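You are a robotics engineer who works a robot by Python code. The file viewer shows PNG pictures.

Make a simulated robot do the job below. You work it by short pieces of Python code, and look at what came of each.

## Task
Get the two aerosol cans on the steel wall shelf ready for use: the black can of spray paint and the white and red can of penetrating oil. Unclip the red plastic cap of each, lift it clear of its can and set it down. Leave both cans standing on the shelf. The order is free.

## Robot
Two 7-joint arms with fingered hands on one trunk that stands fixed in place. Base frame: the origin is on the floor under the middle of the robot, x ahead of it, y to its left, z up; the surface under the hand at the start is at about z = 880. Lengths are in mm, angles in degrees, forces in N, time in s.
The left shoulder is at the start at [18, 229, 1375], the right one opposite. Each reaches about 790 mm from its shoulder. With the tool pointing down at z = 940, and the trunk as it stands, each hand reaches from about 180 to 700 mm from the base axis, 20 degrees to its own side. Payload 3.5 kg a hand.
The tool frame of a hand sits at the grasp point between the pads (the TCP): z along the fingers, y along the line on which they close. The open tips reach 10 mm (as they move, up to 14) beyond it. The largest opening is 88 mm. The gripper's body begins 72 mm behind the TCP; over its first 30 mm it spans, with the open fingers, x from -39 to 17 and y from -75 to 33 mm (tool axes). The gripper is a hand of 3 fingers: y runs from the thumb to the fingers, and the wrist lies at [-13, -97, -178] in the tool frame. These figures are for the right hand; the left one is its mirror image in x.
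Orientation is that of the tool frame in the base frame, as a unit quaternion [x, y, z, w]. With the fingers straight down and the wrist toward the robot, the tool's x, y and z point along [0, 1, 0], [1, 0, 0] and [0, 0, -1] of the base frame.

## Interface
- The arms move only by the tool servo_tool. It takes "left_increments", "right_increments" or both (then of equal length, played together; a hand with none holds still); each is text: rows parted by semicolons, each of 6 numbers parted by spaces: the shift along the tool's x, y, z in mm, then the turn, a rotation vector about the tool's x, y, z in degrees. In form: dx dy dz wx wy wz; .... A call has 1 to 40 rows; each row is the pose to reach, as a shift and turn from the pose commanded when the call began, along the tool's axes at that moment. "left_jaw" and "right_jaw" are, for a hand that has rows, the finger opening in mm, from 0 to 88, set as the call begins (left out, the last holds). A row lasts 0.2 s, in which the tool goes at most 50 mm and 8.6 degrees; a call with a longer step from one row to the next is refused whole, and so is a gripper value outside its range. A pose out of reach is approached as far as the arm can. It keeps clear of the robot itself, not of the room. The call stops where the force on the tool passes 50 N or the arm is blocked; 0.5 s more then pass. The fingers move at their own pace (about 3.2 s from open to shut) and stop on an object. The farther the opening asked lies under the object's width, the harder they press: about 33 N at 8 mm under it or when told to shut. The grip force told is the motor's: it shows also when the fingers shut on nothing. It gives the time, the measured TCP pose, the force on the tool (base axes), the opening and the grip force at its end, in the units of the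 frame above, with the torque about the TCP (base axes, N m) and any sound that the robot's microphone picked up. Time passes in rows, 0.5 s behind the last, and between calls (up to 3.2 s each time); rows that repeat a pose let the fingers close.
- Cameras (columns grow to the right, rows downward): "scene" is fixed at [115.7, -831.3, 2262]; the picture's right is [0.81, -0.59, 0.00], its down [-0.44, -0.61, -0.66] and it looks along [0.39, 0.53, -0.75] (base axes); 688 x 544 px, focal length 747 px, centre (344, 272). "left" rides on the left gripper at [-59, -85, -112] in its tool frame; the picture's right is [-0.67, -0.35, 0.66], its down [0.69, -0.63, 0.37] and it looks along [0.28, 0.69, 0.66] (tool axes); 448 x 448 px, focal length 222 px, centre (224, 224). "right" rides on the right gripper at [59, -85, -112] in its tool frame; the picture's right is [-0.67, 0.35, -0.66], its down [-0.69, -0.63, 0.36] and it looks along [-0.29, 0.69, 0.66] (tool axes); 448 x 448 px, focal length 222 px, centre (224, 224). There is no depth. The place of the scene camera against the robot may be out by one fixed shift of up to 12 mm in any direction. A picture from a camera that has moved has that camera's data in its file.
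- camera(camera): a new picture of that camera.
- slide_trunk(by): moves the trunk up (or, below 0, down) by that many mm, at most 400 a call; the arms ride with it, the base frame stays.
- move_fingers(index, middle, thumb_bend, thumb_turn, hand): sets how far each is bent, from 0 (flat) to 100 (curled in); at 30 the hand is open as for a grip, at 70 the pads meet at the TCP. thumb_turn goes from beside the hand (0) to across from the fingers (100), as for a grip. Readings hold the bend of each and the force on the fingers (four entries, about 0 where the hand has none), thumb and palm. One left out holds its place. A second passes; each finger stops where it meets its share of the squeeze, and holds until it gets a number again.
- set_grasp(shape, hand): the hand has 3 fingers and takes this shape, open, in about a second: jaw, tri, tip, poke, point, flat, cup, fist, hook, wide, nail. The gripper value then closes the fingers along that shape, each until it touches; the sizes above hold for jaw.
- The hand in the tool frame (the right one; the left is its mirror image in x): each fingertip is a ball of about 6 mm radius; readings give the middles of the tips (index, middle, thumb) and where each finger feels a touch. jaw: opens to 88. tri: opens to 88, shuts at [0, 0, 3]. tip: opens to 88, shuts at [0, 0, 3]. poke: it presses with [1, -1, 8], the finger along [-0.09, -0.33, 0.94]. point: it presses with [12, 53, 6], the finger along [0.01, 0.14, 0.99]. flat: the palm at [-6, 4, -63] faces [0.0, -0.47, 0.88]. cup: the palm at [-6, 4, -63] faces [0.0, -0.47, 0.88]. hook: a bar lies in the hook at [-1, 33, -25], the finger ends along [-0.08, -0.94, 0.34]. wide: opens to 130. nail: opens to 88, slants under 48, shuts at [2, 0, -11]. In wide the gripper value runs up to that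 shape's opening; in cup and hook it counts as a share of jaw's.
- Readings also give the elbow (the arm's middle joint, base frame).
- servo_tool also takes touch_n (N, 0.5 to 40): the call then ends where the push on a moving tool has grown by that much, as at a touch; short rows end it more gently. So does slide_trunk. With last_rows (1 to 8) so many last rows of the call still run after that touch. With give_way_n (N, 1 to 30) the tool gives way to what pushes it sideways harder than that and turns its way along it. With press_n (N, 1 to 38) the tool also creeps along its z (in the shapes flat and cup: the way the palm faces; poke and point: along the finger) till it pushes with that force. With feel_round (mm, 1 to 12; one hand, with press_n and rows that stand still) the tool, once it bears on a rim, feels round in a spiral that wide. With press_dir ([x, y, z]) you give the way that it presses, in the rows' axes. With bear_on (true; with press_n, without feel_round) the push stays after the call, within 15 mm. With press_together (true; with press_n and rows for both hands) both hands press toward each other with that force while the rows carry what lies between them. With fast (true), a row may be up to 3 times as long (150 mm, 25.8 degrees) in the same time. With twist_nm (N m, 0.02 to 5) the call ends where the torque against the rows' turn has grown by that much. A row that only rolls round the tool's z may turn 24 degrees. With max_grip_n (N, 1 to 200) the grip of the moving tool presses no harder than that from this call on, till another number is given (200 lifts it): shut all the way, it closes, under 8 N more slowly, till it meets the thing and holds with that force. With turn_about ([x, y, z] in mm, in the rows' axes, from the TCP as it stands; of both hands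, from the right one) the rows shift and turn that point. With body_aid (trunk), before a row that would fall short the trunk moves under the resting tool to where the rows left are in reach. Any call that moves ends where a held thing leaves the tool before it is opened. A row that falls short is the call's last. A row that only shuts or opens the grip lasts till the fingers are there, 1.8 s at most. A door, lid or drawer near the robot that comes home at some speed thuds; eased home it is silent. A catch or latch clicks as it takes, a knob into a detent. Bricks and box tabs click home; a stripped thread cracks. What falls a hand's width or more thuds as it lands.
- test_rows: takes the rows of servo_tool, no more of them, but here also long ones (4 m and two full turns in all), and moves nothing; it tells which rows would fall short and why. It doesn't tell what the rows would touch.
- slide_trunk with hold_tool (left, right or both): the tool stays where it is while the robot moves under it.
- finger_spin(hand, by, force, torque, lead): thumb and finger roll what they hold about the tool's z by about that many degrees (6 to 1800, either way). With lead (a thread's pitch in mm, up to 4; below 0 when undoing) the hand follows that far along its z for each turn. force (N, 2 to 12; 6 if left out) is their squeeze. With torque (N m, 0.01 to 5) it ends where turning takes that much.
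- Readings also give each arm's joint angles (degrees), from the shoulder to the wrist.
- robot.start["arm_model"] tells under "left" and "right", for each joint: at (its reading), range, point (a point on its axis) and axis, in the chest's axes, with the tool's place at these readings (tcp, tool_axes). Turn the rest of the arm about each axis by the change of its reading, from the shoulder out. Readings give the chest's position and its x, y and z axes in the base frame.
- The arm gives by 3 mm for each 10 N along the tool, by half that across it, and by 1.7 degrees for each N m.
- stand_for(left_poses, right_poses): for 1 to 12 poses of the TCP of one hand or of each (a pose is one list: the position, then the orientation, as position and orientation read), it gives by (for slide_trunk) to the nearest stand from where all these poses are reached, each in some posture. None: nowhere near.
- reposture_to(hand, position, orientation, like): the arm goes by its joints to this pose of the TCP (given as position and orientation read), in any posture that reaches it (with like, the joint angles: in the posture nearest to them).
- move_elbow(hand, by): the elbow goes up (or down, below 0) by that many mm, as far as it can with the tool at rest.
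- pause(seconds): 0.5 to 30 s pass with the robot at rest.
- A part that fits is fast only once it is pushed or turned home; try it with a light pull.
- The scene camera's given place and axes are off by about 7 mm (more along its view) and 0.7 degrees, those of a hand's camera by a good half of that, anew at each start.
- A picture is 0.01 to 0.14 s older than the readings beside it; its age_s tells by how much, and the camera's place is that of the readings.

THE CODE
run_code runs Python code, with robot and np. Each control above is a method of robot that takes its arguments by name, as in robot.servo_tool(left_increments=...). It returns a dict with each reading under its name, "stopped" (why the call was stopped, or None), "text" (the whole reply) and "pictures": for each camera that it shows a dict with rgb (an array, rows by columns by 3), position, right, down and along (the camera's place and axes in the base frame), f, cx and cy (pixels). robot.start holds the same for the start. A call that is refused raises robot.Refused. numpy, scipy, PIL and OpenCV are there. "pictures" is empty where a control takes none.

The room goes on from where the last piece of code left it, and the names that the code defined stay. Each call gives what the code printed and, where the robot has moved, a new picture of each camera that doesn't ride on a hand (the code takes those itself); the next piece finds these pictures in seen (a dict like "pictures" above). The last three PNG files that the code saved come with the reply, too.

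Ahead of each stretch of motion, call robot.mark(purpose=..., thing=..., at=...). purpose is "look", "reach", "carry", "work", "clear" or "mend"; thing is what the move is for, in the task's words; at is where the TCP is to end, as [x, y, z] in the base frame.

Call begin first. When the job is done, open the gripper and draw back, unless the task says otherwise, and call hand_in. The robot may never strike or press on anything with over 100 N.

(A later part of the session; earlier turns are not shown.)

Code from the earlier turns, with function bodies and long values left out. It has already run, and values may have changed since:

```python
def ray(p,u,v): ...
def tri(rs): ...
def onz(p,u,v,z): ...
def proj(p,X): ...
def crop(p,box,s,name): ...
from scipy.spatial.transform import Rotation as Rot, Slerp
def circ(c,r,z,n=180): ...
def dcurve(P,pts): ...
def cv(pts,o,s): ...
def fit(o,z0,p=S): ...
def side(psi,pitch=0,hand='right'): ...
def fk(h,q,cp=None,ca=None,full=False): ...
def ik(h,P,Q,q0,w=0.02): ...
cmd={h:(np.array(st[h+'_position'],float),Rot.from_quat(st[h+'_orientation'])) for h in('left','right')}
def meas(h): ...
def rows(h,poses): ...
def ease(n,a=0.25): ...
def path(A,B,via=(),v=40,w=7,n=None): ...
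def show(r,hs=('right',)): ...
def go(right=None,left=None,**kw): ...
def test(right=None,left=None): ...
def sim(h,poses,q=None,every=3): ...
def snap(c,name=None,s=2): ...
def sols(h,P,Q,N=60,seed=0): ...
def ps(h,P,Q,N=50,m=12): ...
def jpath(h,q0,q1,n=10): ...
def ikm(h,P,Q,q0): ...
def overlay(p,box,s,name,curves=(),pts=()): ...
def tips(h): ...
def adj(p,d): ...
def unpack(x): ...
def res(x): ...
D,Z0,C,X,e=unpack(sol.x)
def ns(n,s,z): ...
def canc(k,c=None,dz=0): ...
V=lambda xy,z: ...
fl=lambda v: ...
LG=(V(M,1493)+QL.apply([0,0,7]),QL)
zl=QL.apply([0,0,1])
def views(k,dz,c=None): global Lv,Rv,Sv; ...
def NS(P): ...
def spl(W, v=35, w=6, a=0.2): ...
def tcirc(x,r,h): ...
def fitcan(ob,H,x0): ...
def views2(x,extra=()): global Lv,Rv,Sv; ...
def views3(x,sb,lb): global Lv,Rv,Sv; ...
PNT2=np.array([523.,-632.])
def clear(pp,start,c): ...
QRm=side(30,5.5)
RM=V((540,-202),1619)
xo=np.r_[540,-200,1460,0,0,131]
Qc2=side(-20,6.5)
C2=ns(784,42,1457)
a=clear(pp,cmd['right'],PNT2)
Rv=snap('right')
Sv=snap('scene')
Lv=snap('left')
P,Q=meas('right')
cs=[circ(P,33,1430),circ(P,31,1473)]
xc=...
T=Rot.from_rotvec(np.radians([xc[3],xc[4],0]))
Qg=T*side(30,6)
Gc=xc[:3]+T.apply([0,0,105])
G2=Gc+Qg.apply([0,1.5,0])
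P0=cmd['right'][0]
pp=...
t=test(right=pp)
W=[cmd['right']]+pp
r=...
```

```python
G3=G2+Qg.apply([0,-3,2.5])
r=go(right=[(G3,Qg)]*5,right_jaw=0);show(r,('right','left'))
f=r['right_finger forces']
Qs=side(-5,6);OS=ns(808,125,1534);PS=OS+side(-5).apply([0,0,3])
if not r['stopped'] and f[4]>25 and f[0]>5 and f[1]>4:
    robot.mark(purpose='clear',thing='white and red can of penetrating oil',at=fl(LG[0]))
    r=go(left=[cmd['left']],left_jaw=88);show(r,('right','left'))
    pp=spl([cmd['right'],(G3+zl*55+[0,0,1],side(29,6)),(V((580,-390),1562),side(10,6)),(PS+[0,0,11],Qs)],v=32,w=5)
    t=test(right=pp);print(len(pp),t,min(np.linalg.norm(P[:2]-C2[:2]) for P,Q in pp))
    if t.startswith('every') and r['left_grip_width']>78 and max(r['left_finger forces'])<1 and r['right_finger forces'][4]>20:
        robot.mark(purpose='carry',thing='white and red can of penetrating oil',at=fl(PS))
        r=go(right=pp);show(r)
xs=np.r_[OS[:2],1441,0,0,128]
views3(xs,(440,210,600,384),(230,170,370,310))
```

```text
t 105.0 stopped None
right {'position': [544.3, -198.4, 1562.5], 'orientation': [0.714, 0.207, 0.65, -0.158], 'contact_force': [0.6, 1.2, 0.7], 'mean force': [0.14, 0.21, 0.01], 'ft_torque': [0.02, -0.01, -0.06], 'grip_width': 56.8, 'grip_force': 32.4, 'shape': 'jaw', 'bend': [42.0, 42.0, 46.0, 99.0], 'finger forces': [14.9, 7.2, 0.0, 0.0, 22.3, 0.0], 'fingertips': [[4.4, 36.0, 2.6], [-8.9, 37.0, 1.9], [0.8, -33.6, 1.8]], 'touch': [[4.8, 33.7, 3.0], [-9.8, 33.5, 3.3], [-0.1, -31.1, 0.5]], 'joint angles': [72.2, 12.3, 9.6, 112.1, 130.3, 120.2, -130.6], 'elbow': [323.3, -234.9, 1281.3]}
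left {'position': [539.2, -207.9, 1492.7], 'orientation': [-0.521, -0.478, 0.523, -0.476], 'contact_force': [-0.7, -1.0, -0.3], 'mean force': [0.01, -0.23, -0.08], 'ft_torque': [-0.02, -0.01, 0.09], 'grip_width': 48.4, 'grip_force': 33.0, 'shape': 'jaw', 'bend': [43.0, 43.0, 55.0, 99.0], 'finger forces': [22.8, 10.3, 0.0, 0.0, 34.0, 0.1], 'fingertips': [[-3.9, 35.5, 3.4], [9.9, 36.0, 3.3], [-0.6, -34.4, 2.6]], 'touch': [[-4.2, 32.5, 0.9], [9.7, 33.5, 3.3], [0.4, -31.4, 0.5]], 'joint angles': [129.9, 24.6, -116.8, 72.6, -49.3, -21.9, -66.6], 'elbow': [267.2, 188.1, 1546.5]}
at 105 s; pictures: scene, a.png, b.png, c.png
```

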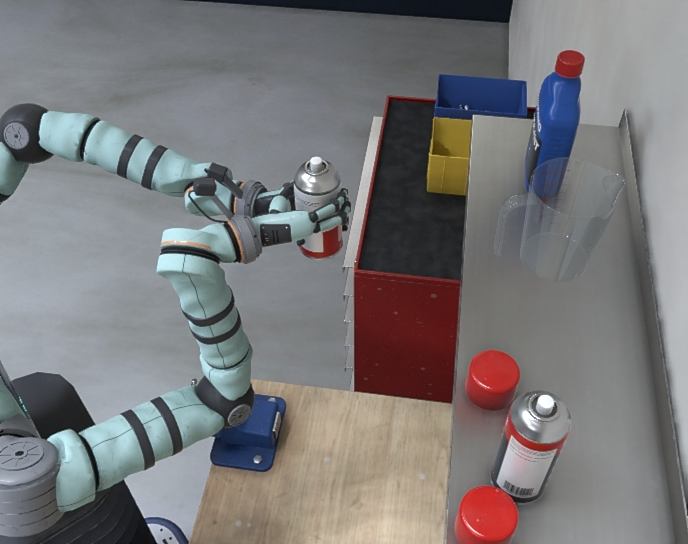

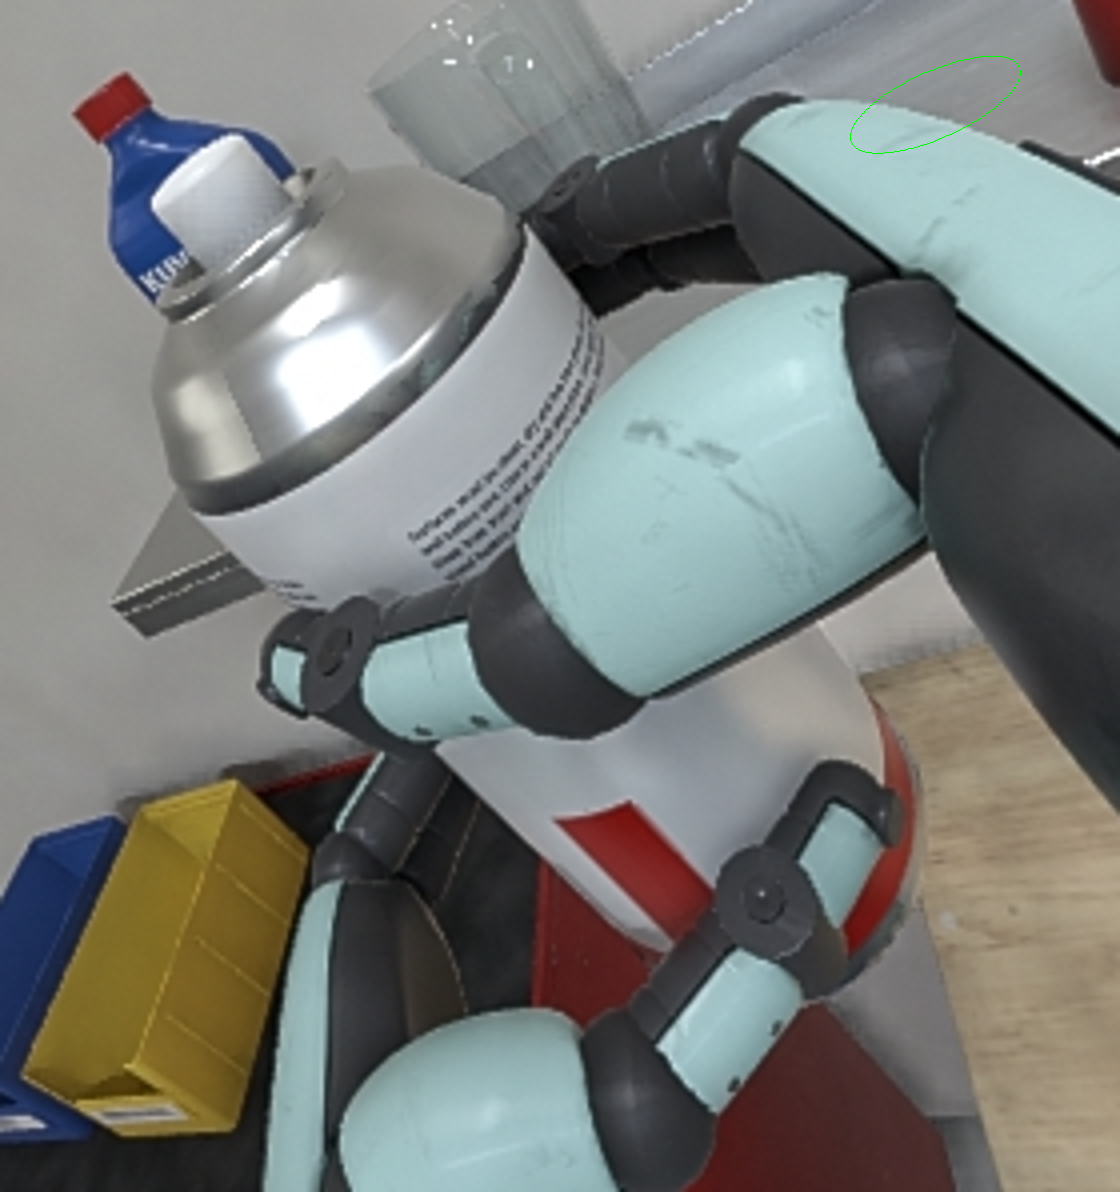

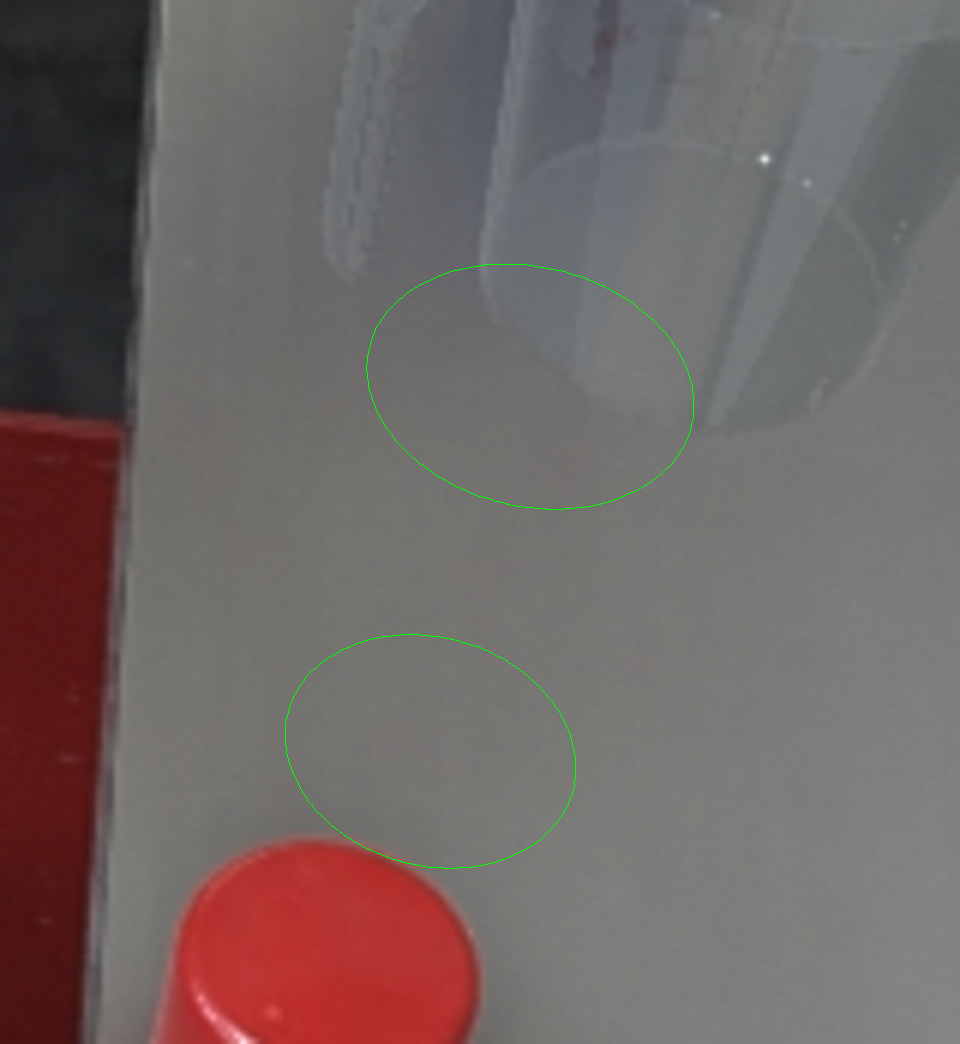

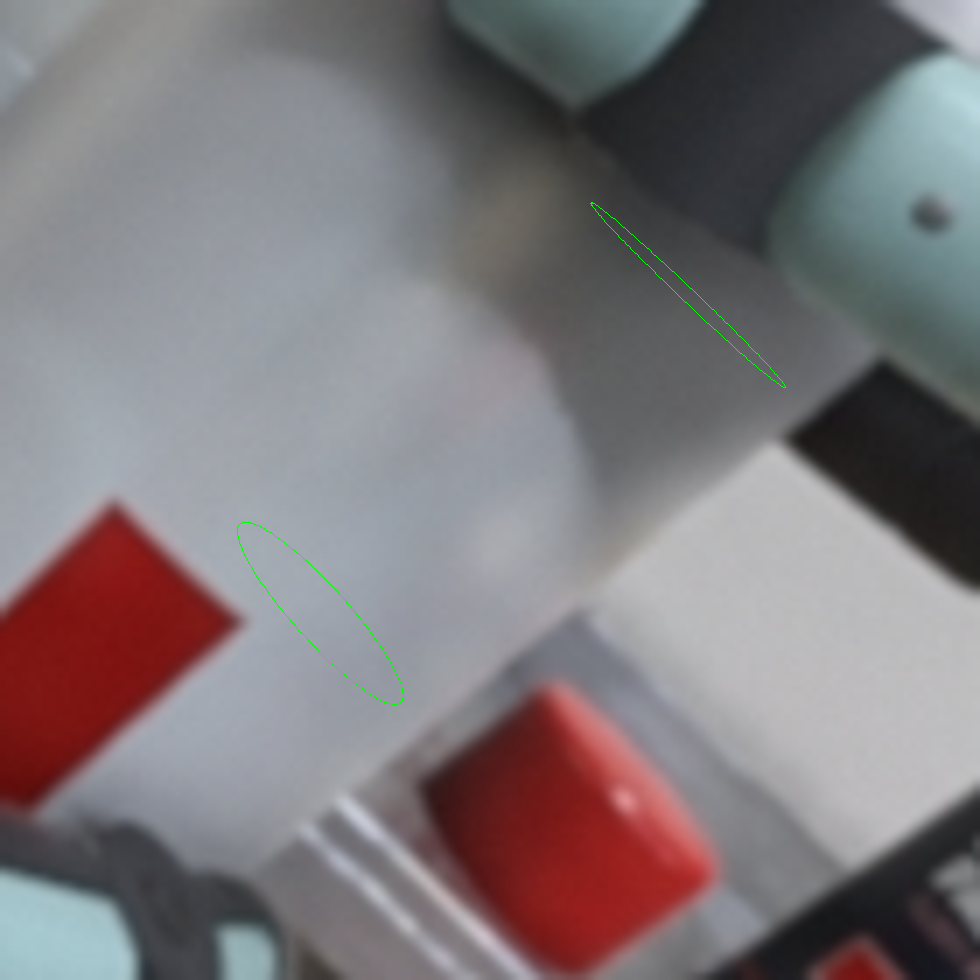

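```python
robot.mark(purpose='clear',thing='white and red can of penetrating oil',at=fl(LG[0]))
r=go(left=[cmd['left']],left_jaw=88);show(r,('right','left'))
pp=spl([cmd['right'],(G3+zl*55+[0,0,1],side(29,6)),(V((580,-390),1562),side(10,6)),(PS+[0,0,10],Qs)],v=32,w=5)
t=test(right=pp);print(len(pp),t,min(np.linalg.norm(P[:2]-C2[:2]) for P,Q in pp))
if t.startswith('every') and r['left_grip_width']>76 and max(r['left_finger forces'])<1 and r['right_finger forces'][4]>15:
    robot.mark(purpose='carry',thing='white and red can of penetrating oil',at=fl(PS))
    r=go(right=pp);show(r)
xs=np.r_[OS[:2],1441,0,0,128]
views3(xs,(440,210,600,384),(230,170,370,310))
```

```text
t 106.7 stopped None
right {'position': [544.2, -198.6, 1562.0], 'orientation': [0.714, 0.207, 0.65, -0.158], 'contact_force': [0.0, 0.0, -0.7], 'mean force': [-0.01, 0.5, -0.02], 'ft_torque': [0.01, -0.03, 0.0], 'grip_width': 48.3, 'grip_force': 33.2, 'shape': 'jaw', 'bend': [43.0, 42.0, 60.0, 100.0], 'finger forces': [22.2, 12.3, 0.0, 0.0, 33.5, 0.1], 'fingertips': [[4.4, 36.0, 2.6], [-9.8, 37.4, 2.1], [-1.2, -32.5, 1.8]], 'touch': [[4.3, 33.8, 2.9], [-9.9, 34.0, 3.1], [-1.3, -31.8, -0.5]], 'joint angles': [72.1, 12.3, 9.6, 112.2, 130.4, 120.1, -130.6], 'elbow': [321.1, -236.1, 1279.6]}
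left {'position': [539.1, -207.8, 1493.2], 'orientation': [-0.521, -0.478, 0.523, -0.476], 'contact_force': [-0.8, 0.4, -0.1], 'mean force': [0.33, -0.32, -0.82], 'ft_torque': [-0.03, 0.01, 0.01], 'grip_width': 84.3, 'grip_force': 0.0, 'shape': 'jaw', 'bend': [31.0, 30.0, 8.0, 97.0], 'finger forces': [0.1, 0.0, 0.1, 0.0, 0.1, 0.0], 'fingertips': [[-5.2, 48.7, 2.2], [9.5, 50.4, 4.2], [0.0, -51.0, 0.6]], 'joint angles': [129.9, 24.7, -116.7, 72.6, -49.6, -21.8, -66.4], 'elbow': [270.0, 190.2, 1547.3]}
13 every row is in reach
right fingertips at the last pose, as now bent (base frame): [[664.0, -519.0, 1549.0], [662.0, -520.0, 1534.0], [668.0, -450.0, 1543.0]] 82.19254529525051
t 110.3 stopped None
right {'position': [663.4, -484.2, 1546.1], 'orientation': [0.742, -0.029, 0.669, 0.032], 'contact_force': [-0.7, -0.1, 0.0], 'ft_torque': [0.04, -0.04, 0.0], 'grip_width': 48.9, 'grip_force': 32.5, 'shape': 'jaw', 'bend': [43.0, 42.0, 55.0, 100.0], 'finger forces': [22.5, 11.2, 0.0, 0.0, 32.6, 0.0], 'fingertips': [[4.4, 36.0, 2.6], [-9.2, 36.9, 3.4], [0.3, -32.3, 2.4]], 'touch': [[5.0, 33.7, 3.1], [-8.8, 33.9, 2.3], [-0.3, -31.0, -1.2]], 'joint angles': [76.5, 26.2, 25.4, 68.8, 126.8, 75.5, -103.9], 'elbow': [326.1, -304.0, 1324.5]}
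at 110 s; pictures: scene, a.png, b.png, c.png
```

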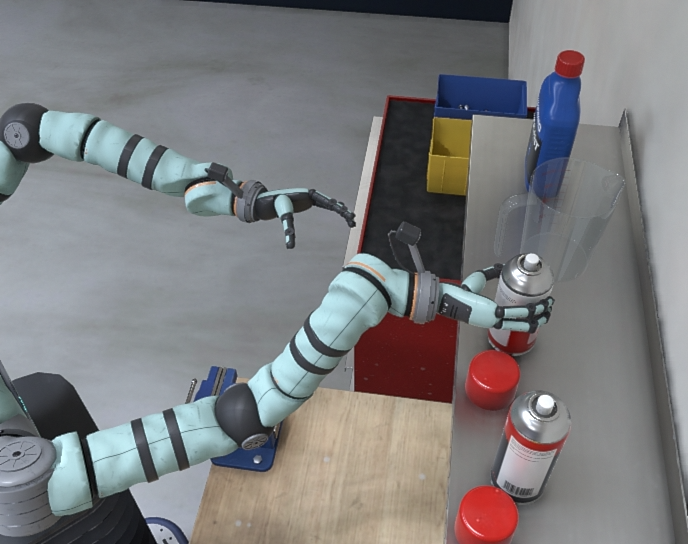

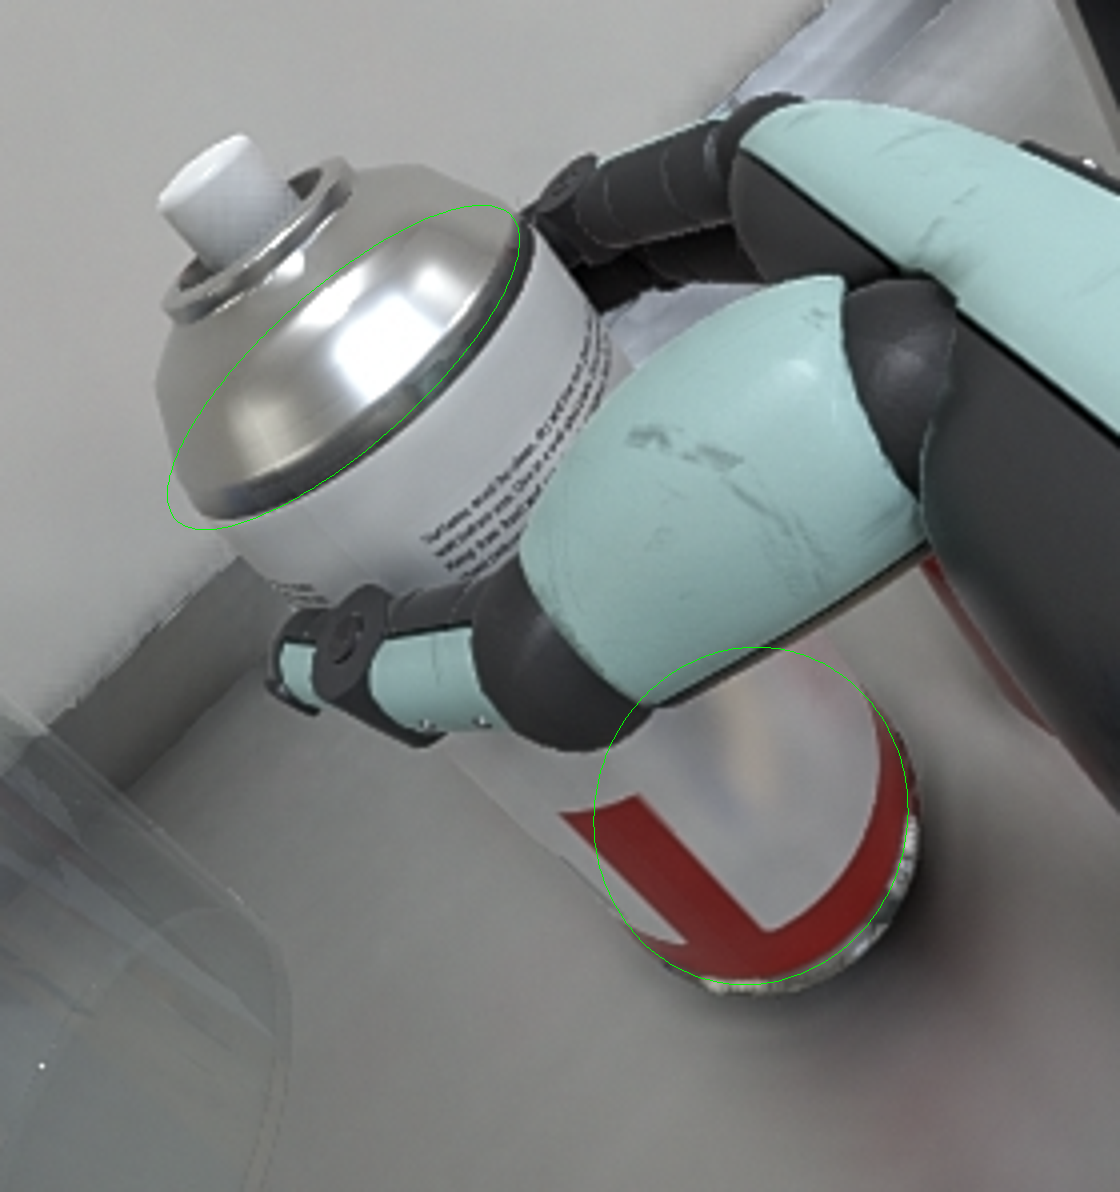

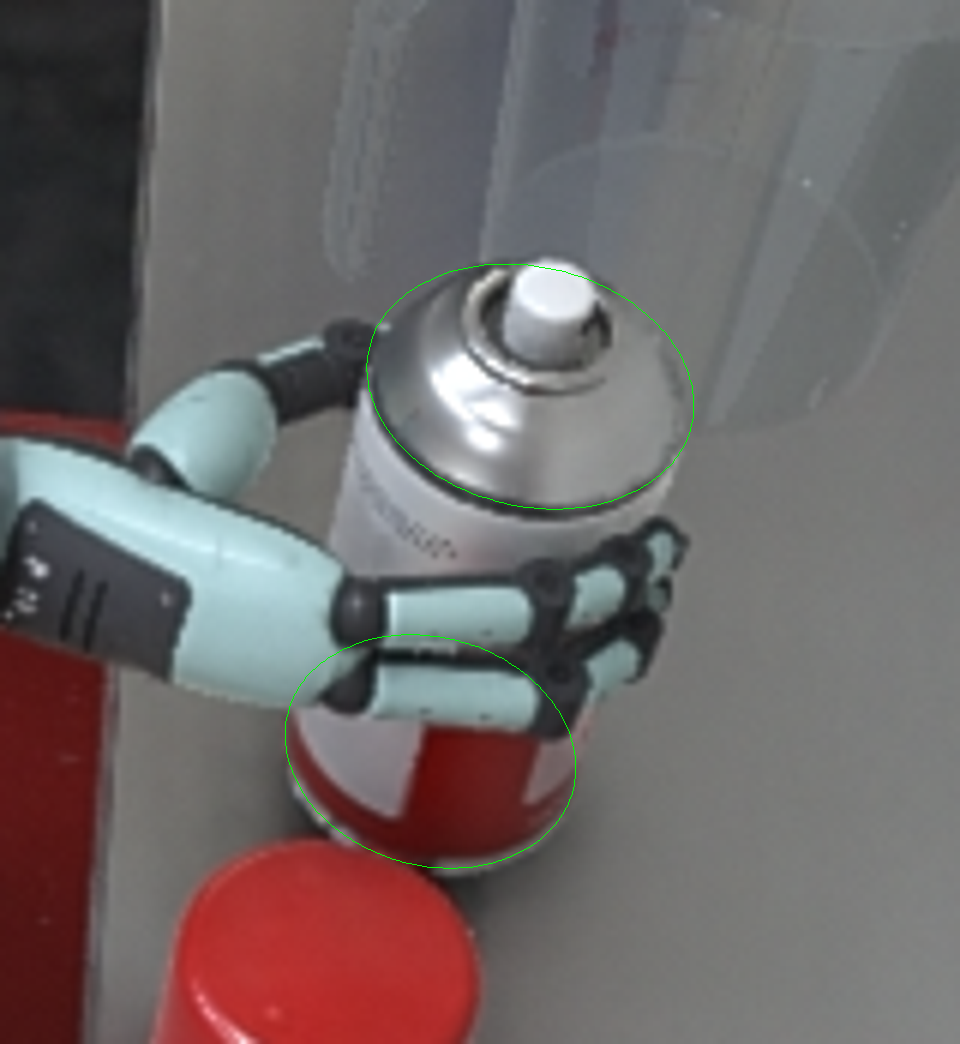

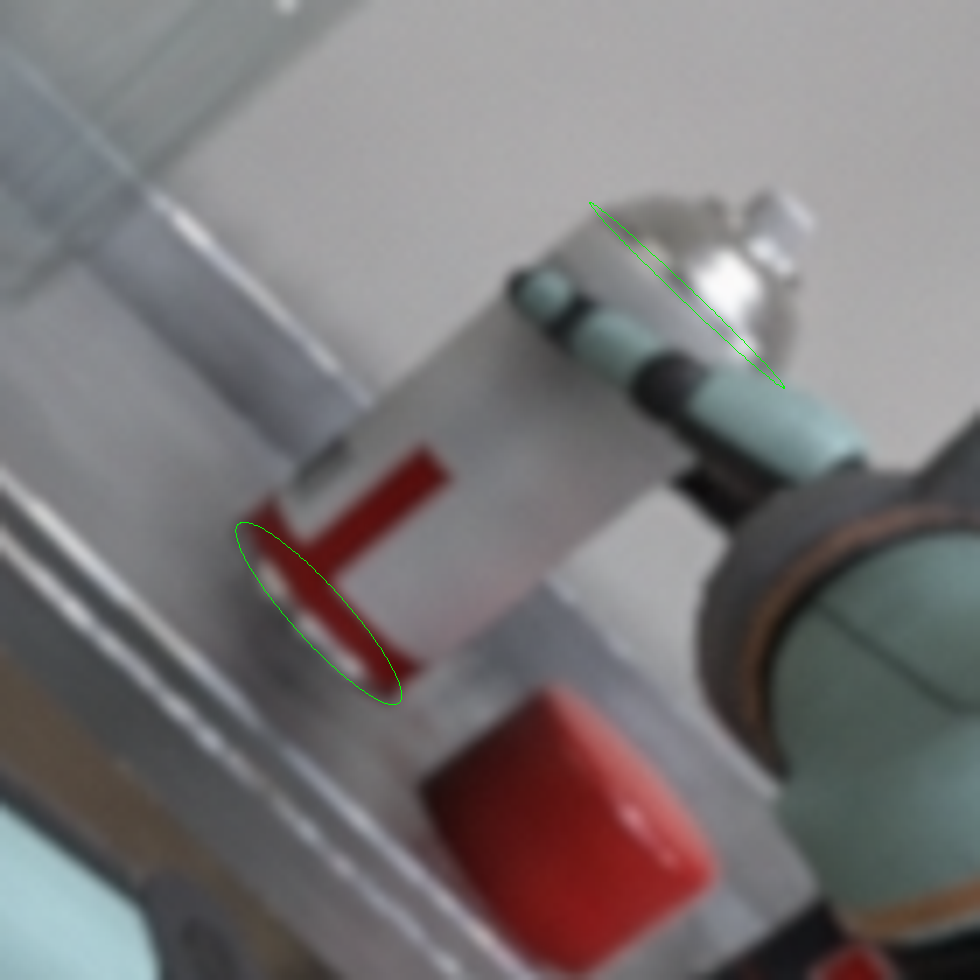

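```python
r=go(right=[(PS+[0,0,z],Qs) for z in(7,4,1.5,0,-1.5,-3,-4.5,-6,-7.5,-9)],touch_n=5);show(r)
if r['stopped'] and 1526<r['right_position'][2]<1540:
    P0,Q0=cmd['right'];E=P0-Q0.apply([0,0,130])
    pp=path(cmd['right'],(E,Q0),v=28);t=test(right=pp);print(t)
    robot.mark(purpose='clear',thing='white and red can of penetrating oil',at=fl(E))
    r=go(right=[cmd['right']],right_jaw=88);show(r)
    if t.startswith('every') and r['right_grip_width']>76 and max(r['right_finger forces'])<1:
        r=go(right=pp);show(r,('right','left'))
Rv=snap('right','a.png');Sv=snap('scene','b.png');Lv=snap('left','c.png')
```

```text
t 112.5 stopped stopped in row 8 (right hand): the force on the tool changed by as much as was asked; the commanded pose now lies on the row's line, as far along as the tool got
right {'position': [663.5, -482.2, 1533.7], 'orientation': [0.741, -0.027, 0.67, 0.033], 'contact_force': [1.2, 0.5, 2.6], 'ft_torque': [-0.07, -0.05, 0.04], 'grip_width': 48.3, 'grip_force': 33.7, 'shape': 'jaw', 'bend': [42.0, 42.0, 55.0, 98.0], 'finger forces': [22.7, 11.1, 0.0, 0.0, 33.7, 0.1], 'fingertips': [[3.6, 36.5, 2.8], [-8.7, 35.1, 2.5], [1.9, -32.8, 2.3]], 'touch': [[3.7, 34.2, 2.5], [-9.0, 33.6, 3.3], [1.2, -31.2, -1.4]], 'joint angles': [74.6, 25.5, 25.5, 70.3, 127.1, 74.6, -103.3], 'elbow': [326.6, -306.2, 1313.0]}
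every row is in reach
right fingertips at the last pose, as now bent (base frame): [[535.0, -508.0, 1549.0], [533.0, -508.0, 1536.0], [539.0, -439.0, 1547.0]]
t 114.8 stopped None
right {'position': [663.4, -482.7, 1532.3], 'orientation': [0.742, -0.032, 0.669, 0.028], 'contact_force': [-0.8, 0.6, -0.4], 'mean force': [0.1, 0.48, 0.35], 'ft_torque': [0.02, -0.02, 0.01], 'grip_width': 81.3, 'grip_force': 0.1, 'shape': 'jaw', 'bend': [30.0, 30.0, 34.0, 97.0], 'finger forces': [0.0, 0.0, 0.0, 0.0, 0.0, 0.0], 'fingertips': [[5.5, 50.6, 1.9], [-9.4, 48.6, 4.1], [0.5, -51.5, 1.4]], 'joint angles': [74.8, 25.5, 25.6, 70.1, 126.9, 75.3, -103.3], 'elbow': [322.5, -304.1, 1317.8]}
t 116.7 stopped None
right {'position': [534.7, -471.1, 1547.0], 'orientation': [0.742, -0.032, 0.669, 0.028], 'contact_force': [0.1, -0.4, -0.5], 'ft_torque': [-0.01, -0.02, 0.0], 'grip_width': 81.3, 'grip_force': 0.1, 'shape': 'jaw', 'bend': [30.0, 30.0, 34.0, 97.0], 'finger forces': [0.0, 0.0, 0.1, 0.1, 0.0, 0.0], 'fingertips': [[5.5, 50.6, 1.9], [-9.4, 48.6, 4.1], [0.5, -51.5, 1.4]], 'joint angles': [66.3, 25.8, 26.4, 103.9, 121.9, 105.7, -128.3], 'elbow': [313.2, -319.7, 1273.1]}
left {'position': [539.2, -206.9, 1491.0], 'orientation': [-0.521, -0.478, 0.523, -0.476], 'contact_force': [-0.3, 0.7, 0.6], 'ft_torque': [0.04, 0.01, -0.01], 'grip_width': 84.1, 'grip_force': 0.0, 'shape': 'jaw', 'bend': [31.0, 30.0, 8.0, 97.0], 'finger forces': [0.0, 0.0, 0.1, 0.0, 0.0, 0.1], 'fingertips': [[-5.2, 48.7, 2.2], [9.5, 50.4, 4.2], [0.0, -51.0, 0.6]], 'joint angles': [129.8, 24.8, -116.6, 72.6, -49.7, -21.8, -66.4], 'elbow': [267.7, 187.3, 1549.2]}
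at 118 s; pictures: scene, a.png, b.png, c.png
```

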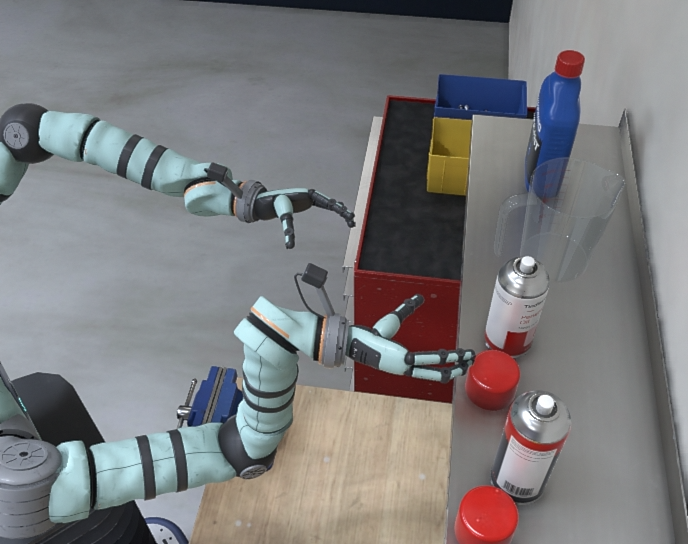

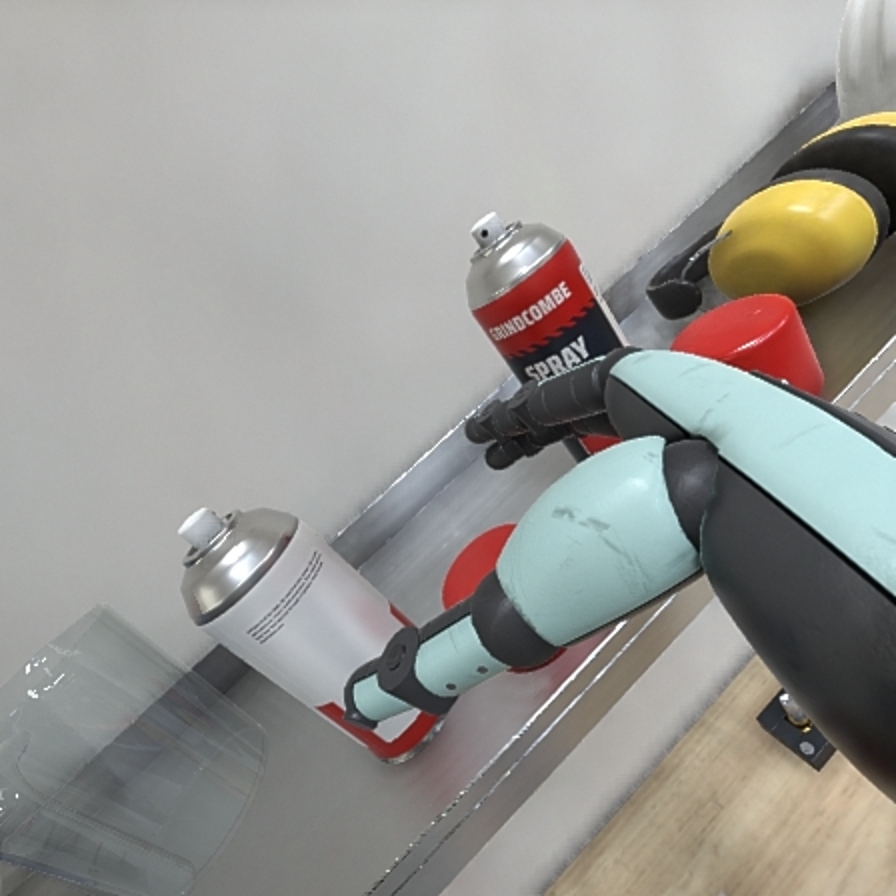

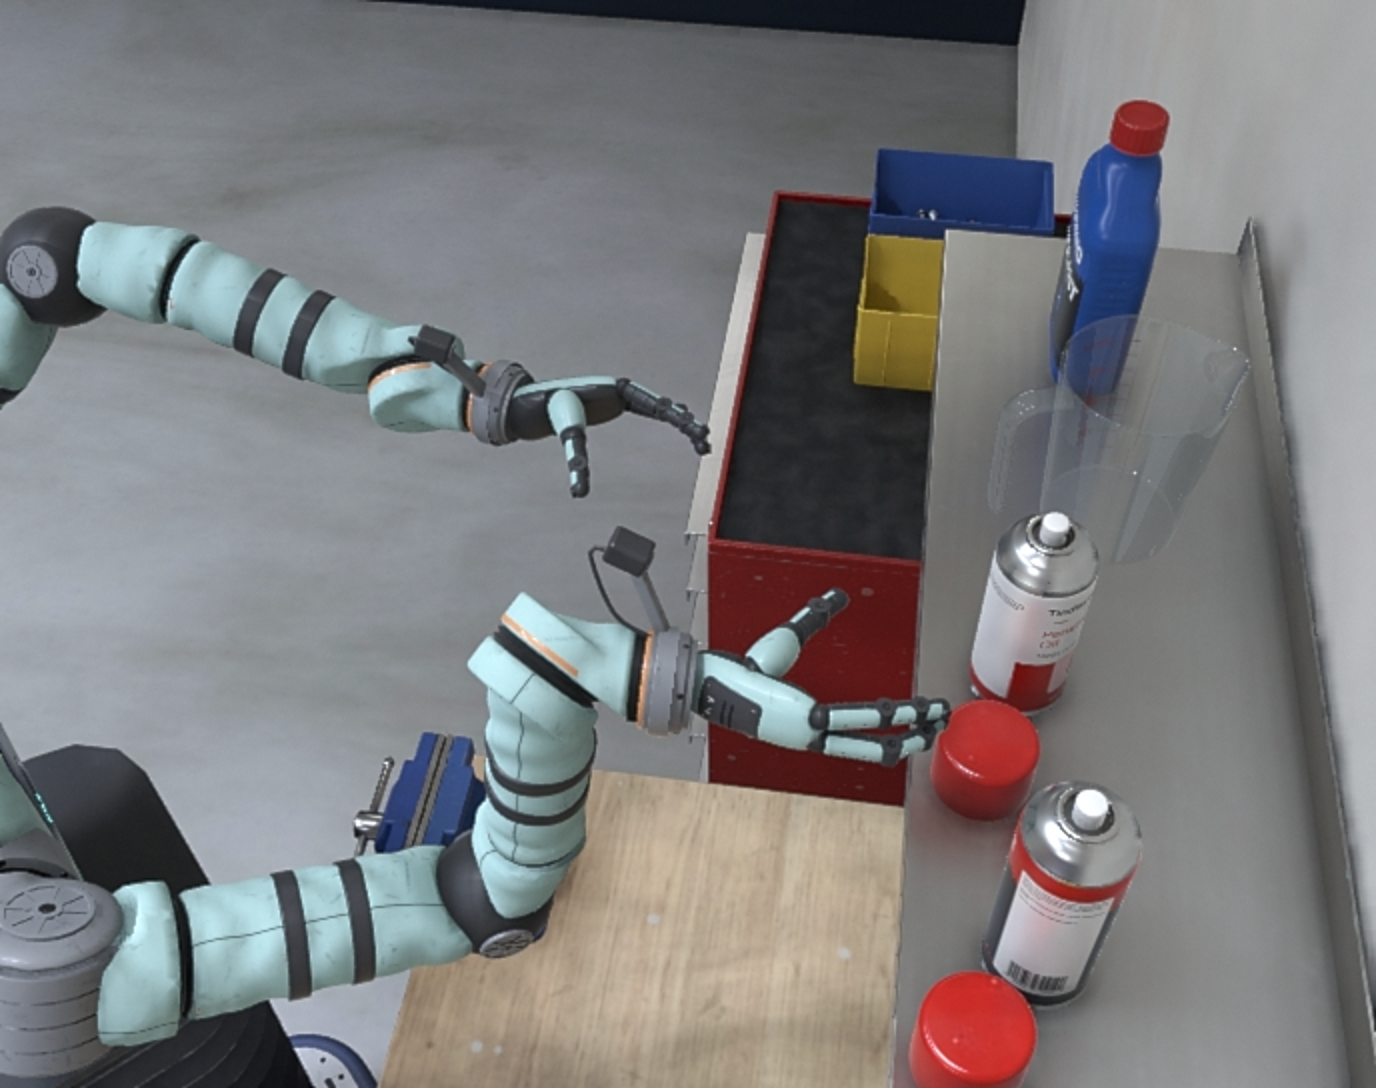

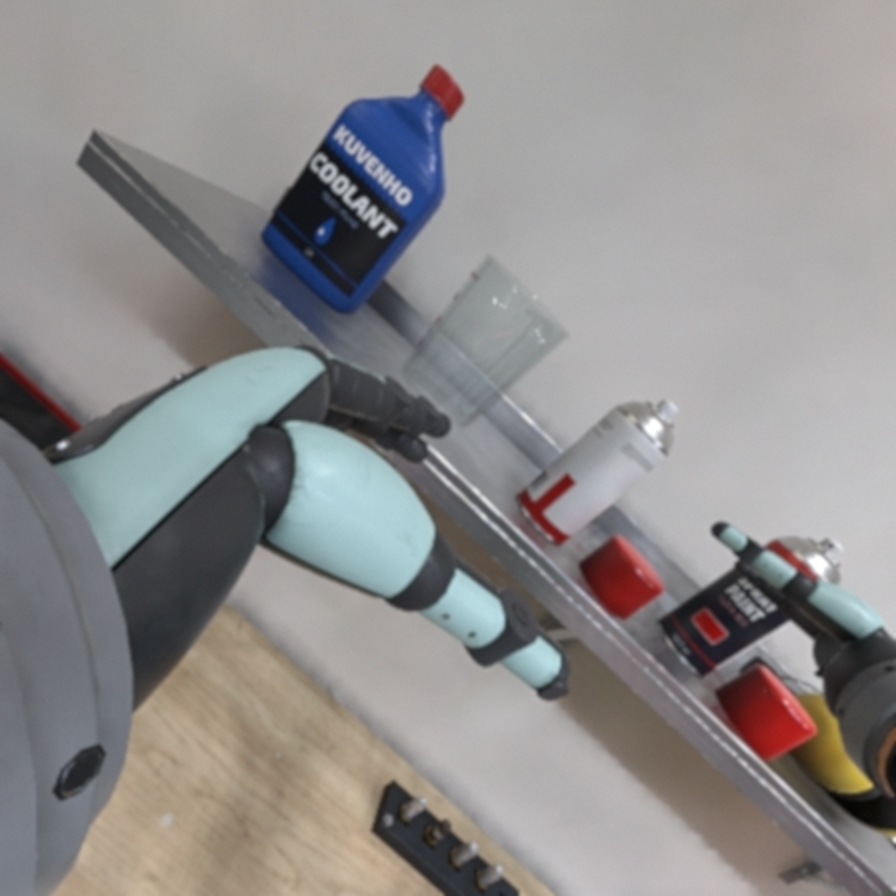

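```python
E=V((500,-405),1555);pp=path(cmd['right'],(E,cmd['right'][1]),v=28);t=test(right=pp);print(t)
if t.startswith('every'):
    robot.mark(purpose='clear',thing='white and red can of penetrating oil',at=fl(E))
    r=go(right=pp);show(r)
Lv=snap('left','c.png')
```

```text
every row is in reach
right fingertips at the last pose, as now bent (base frame): [[498.0, -455.0, 1560.0], [499.0, -454.0, 1546.0], [505.0, -355.0, 1555.0]]
t 121.9 stopped None
right {'position': [499.4, -404.6, 1556.2], 'orientation': [0.742, -0.032, 0.669, 0.029], 'contact_force': [0.2, -0.4, -0.2], 'ft_torque': [0.02, -0.01, -0.02], 'grip_width': 81.3, 'grip_force': 0.1, 'shape': 'jaw', 'bend': [30.0, 30.0, 34.0, 97.0], 'finger forces': [0.0, 0.0, 0.0, 0.0, 0.1, 0.0], 'fingertips': [[5.5, 50.6, 1.9], [-9.4, 48.6, 4.1], [0.5, -51.5, 1.4]], 'joint angles': [68.5, 21.1, 19.5, 113.8, 106.2, 121.8, -137.4], 'elbow': [320.8, -292.0, 1274.8]}
at 122 s; pictures: scene, c.png
```

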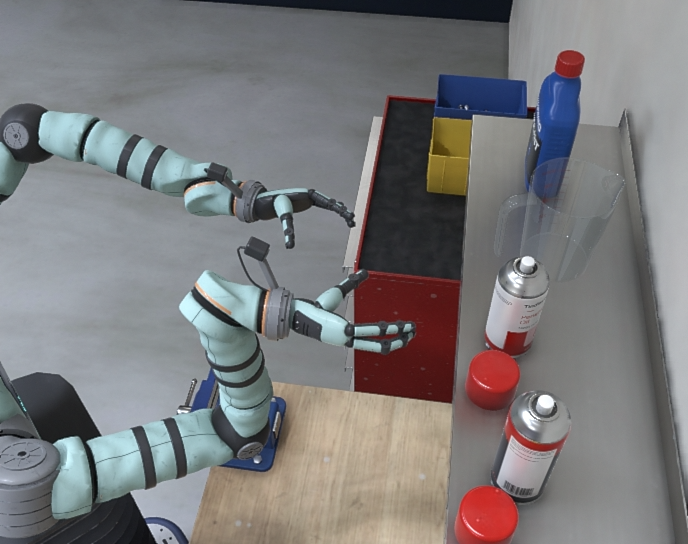

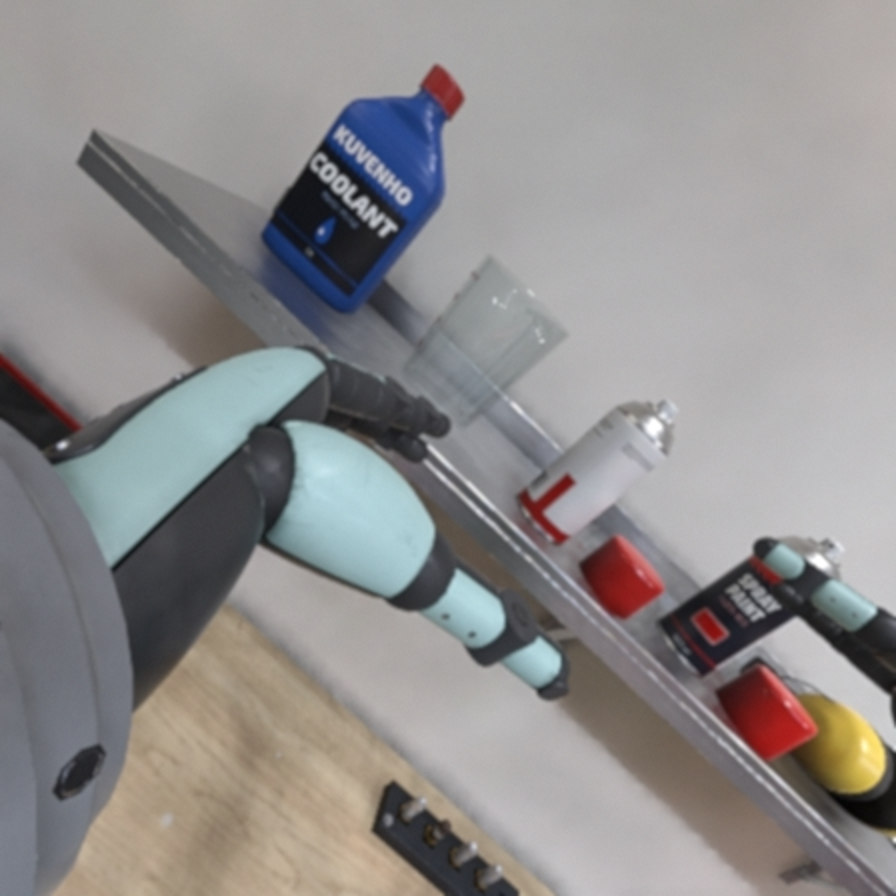

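Request:
hand_in()

```text
Handed in.
```

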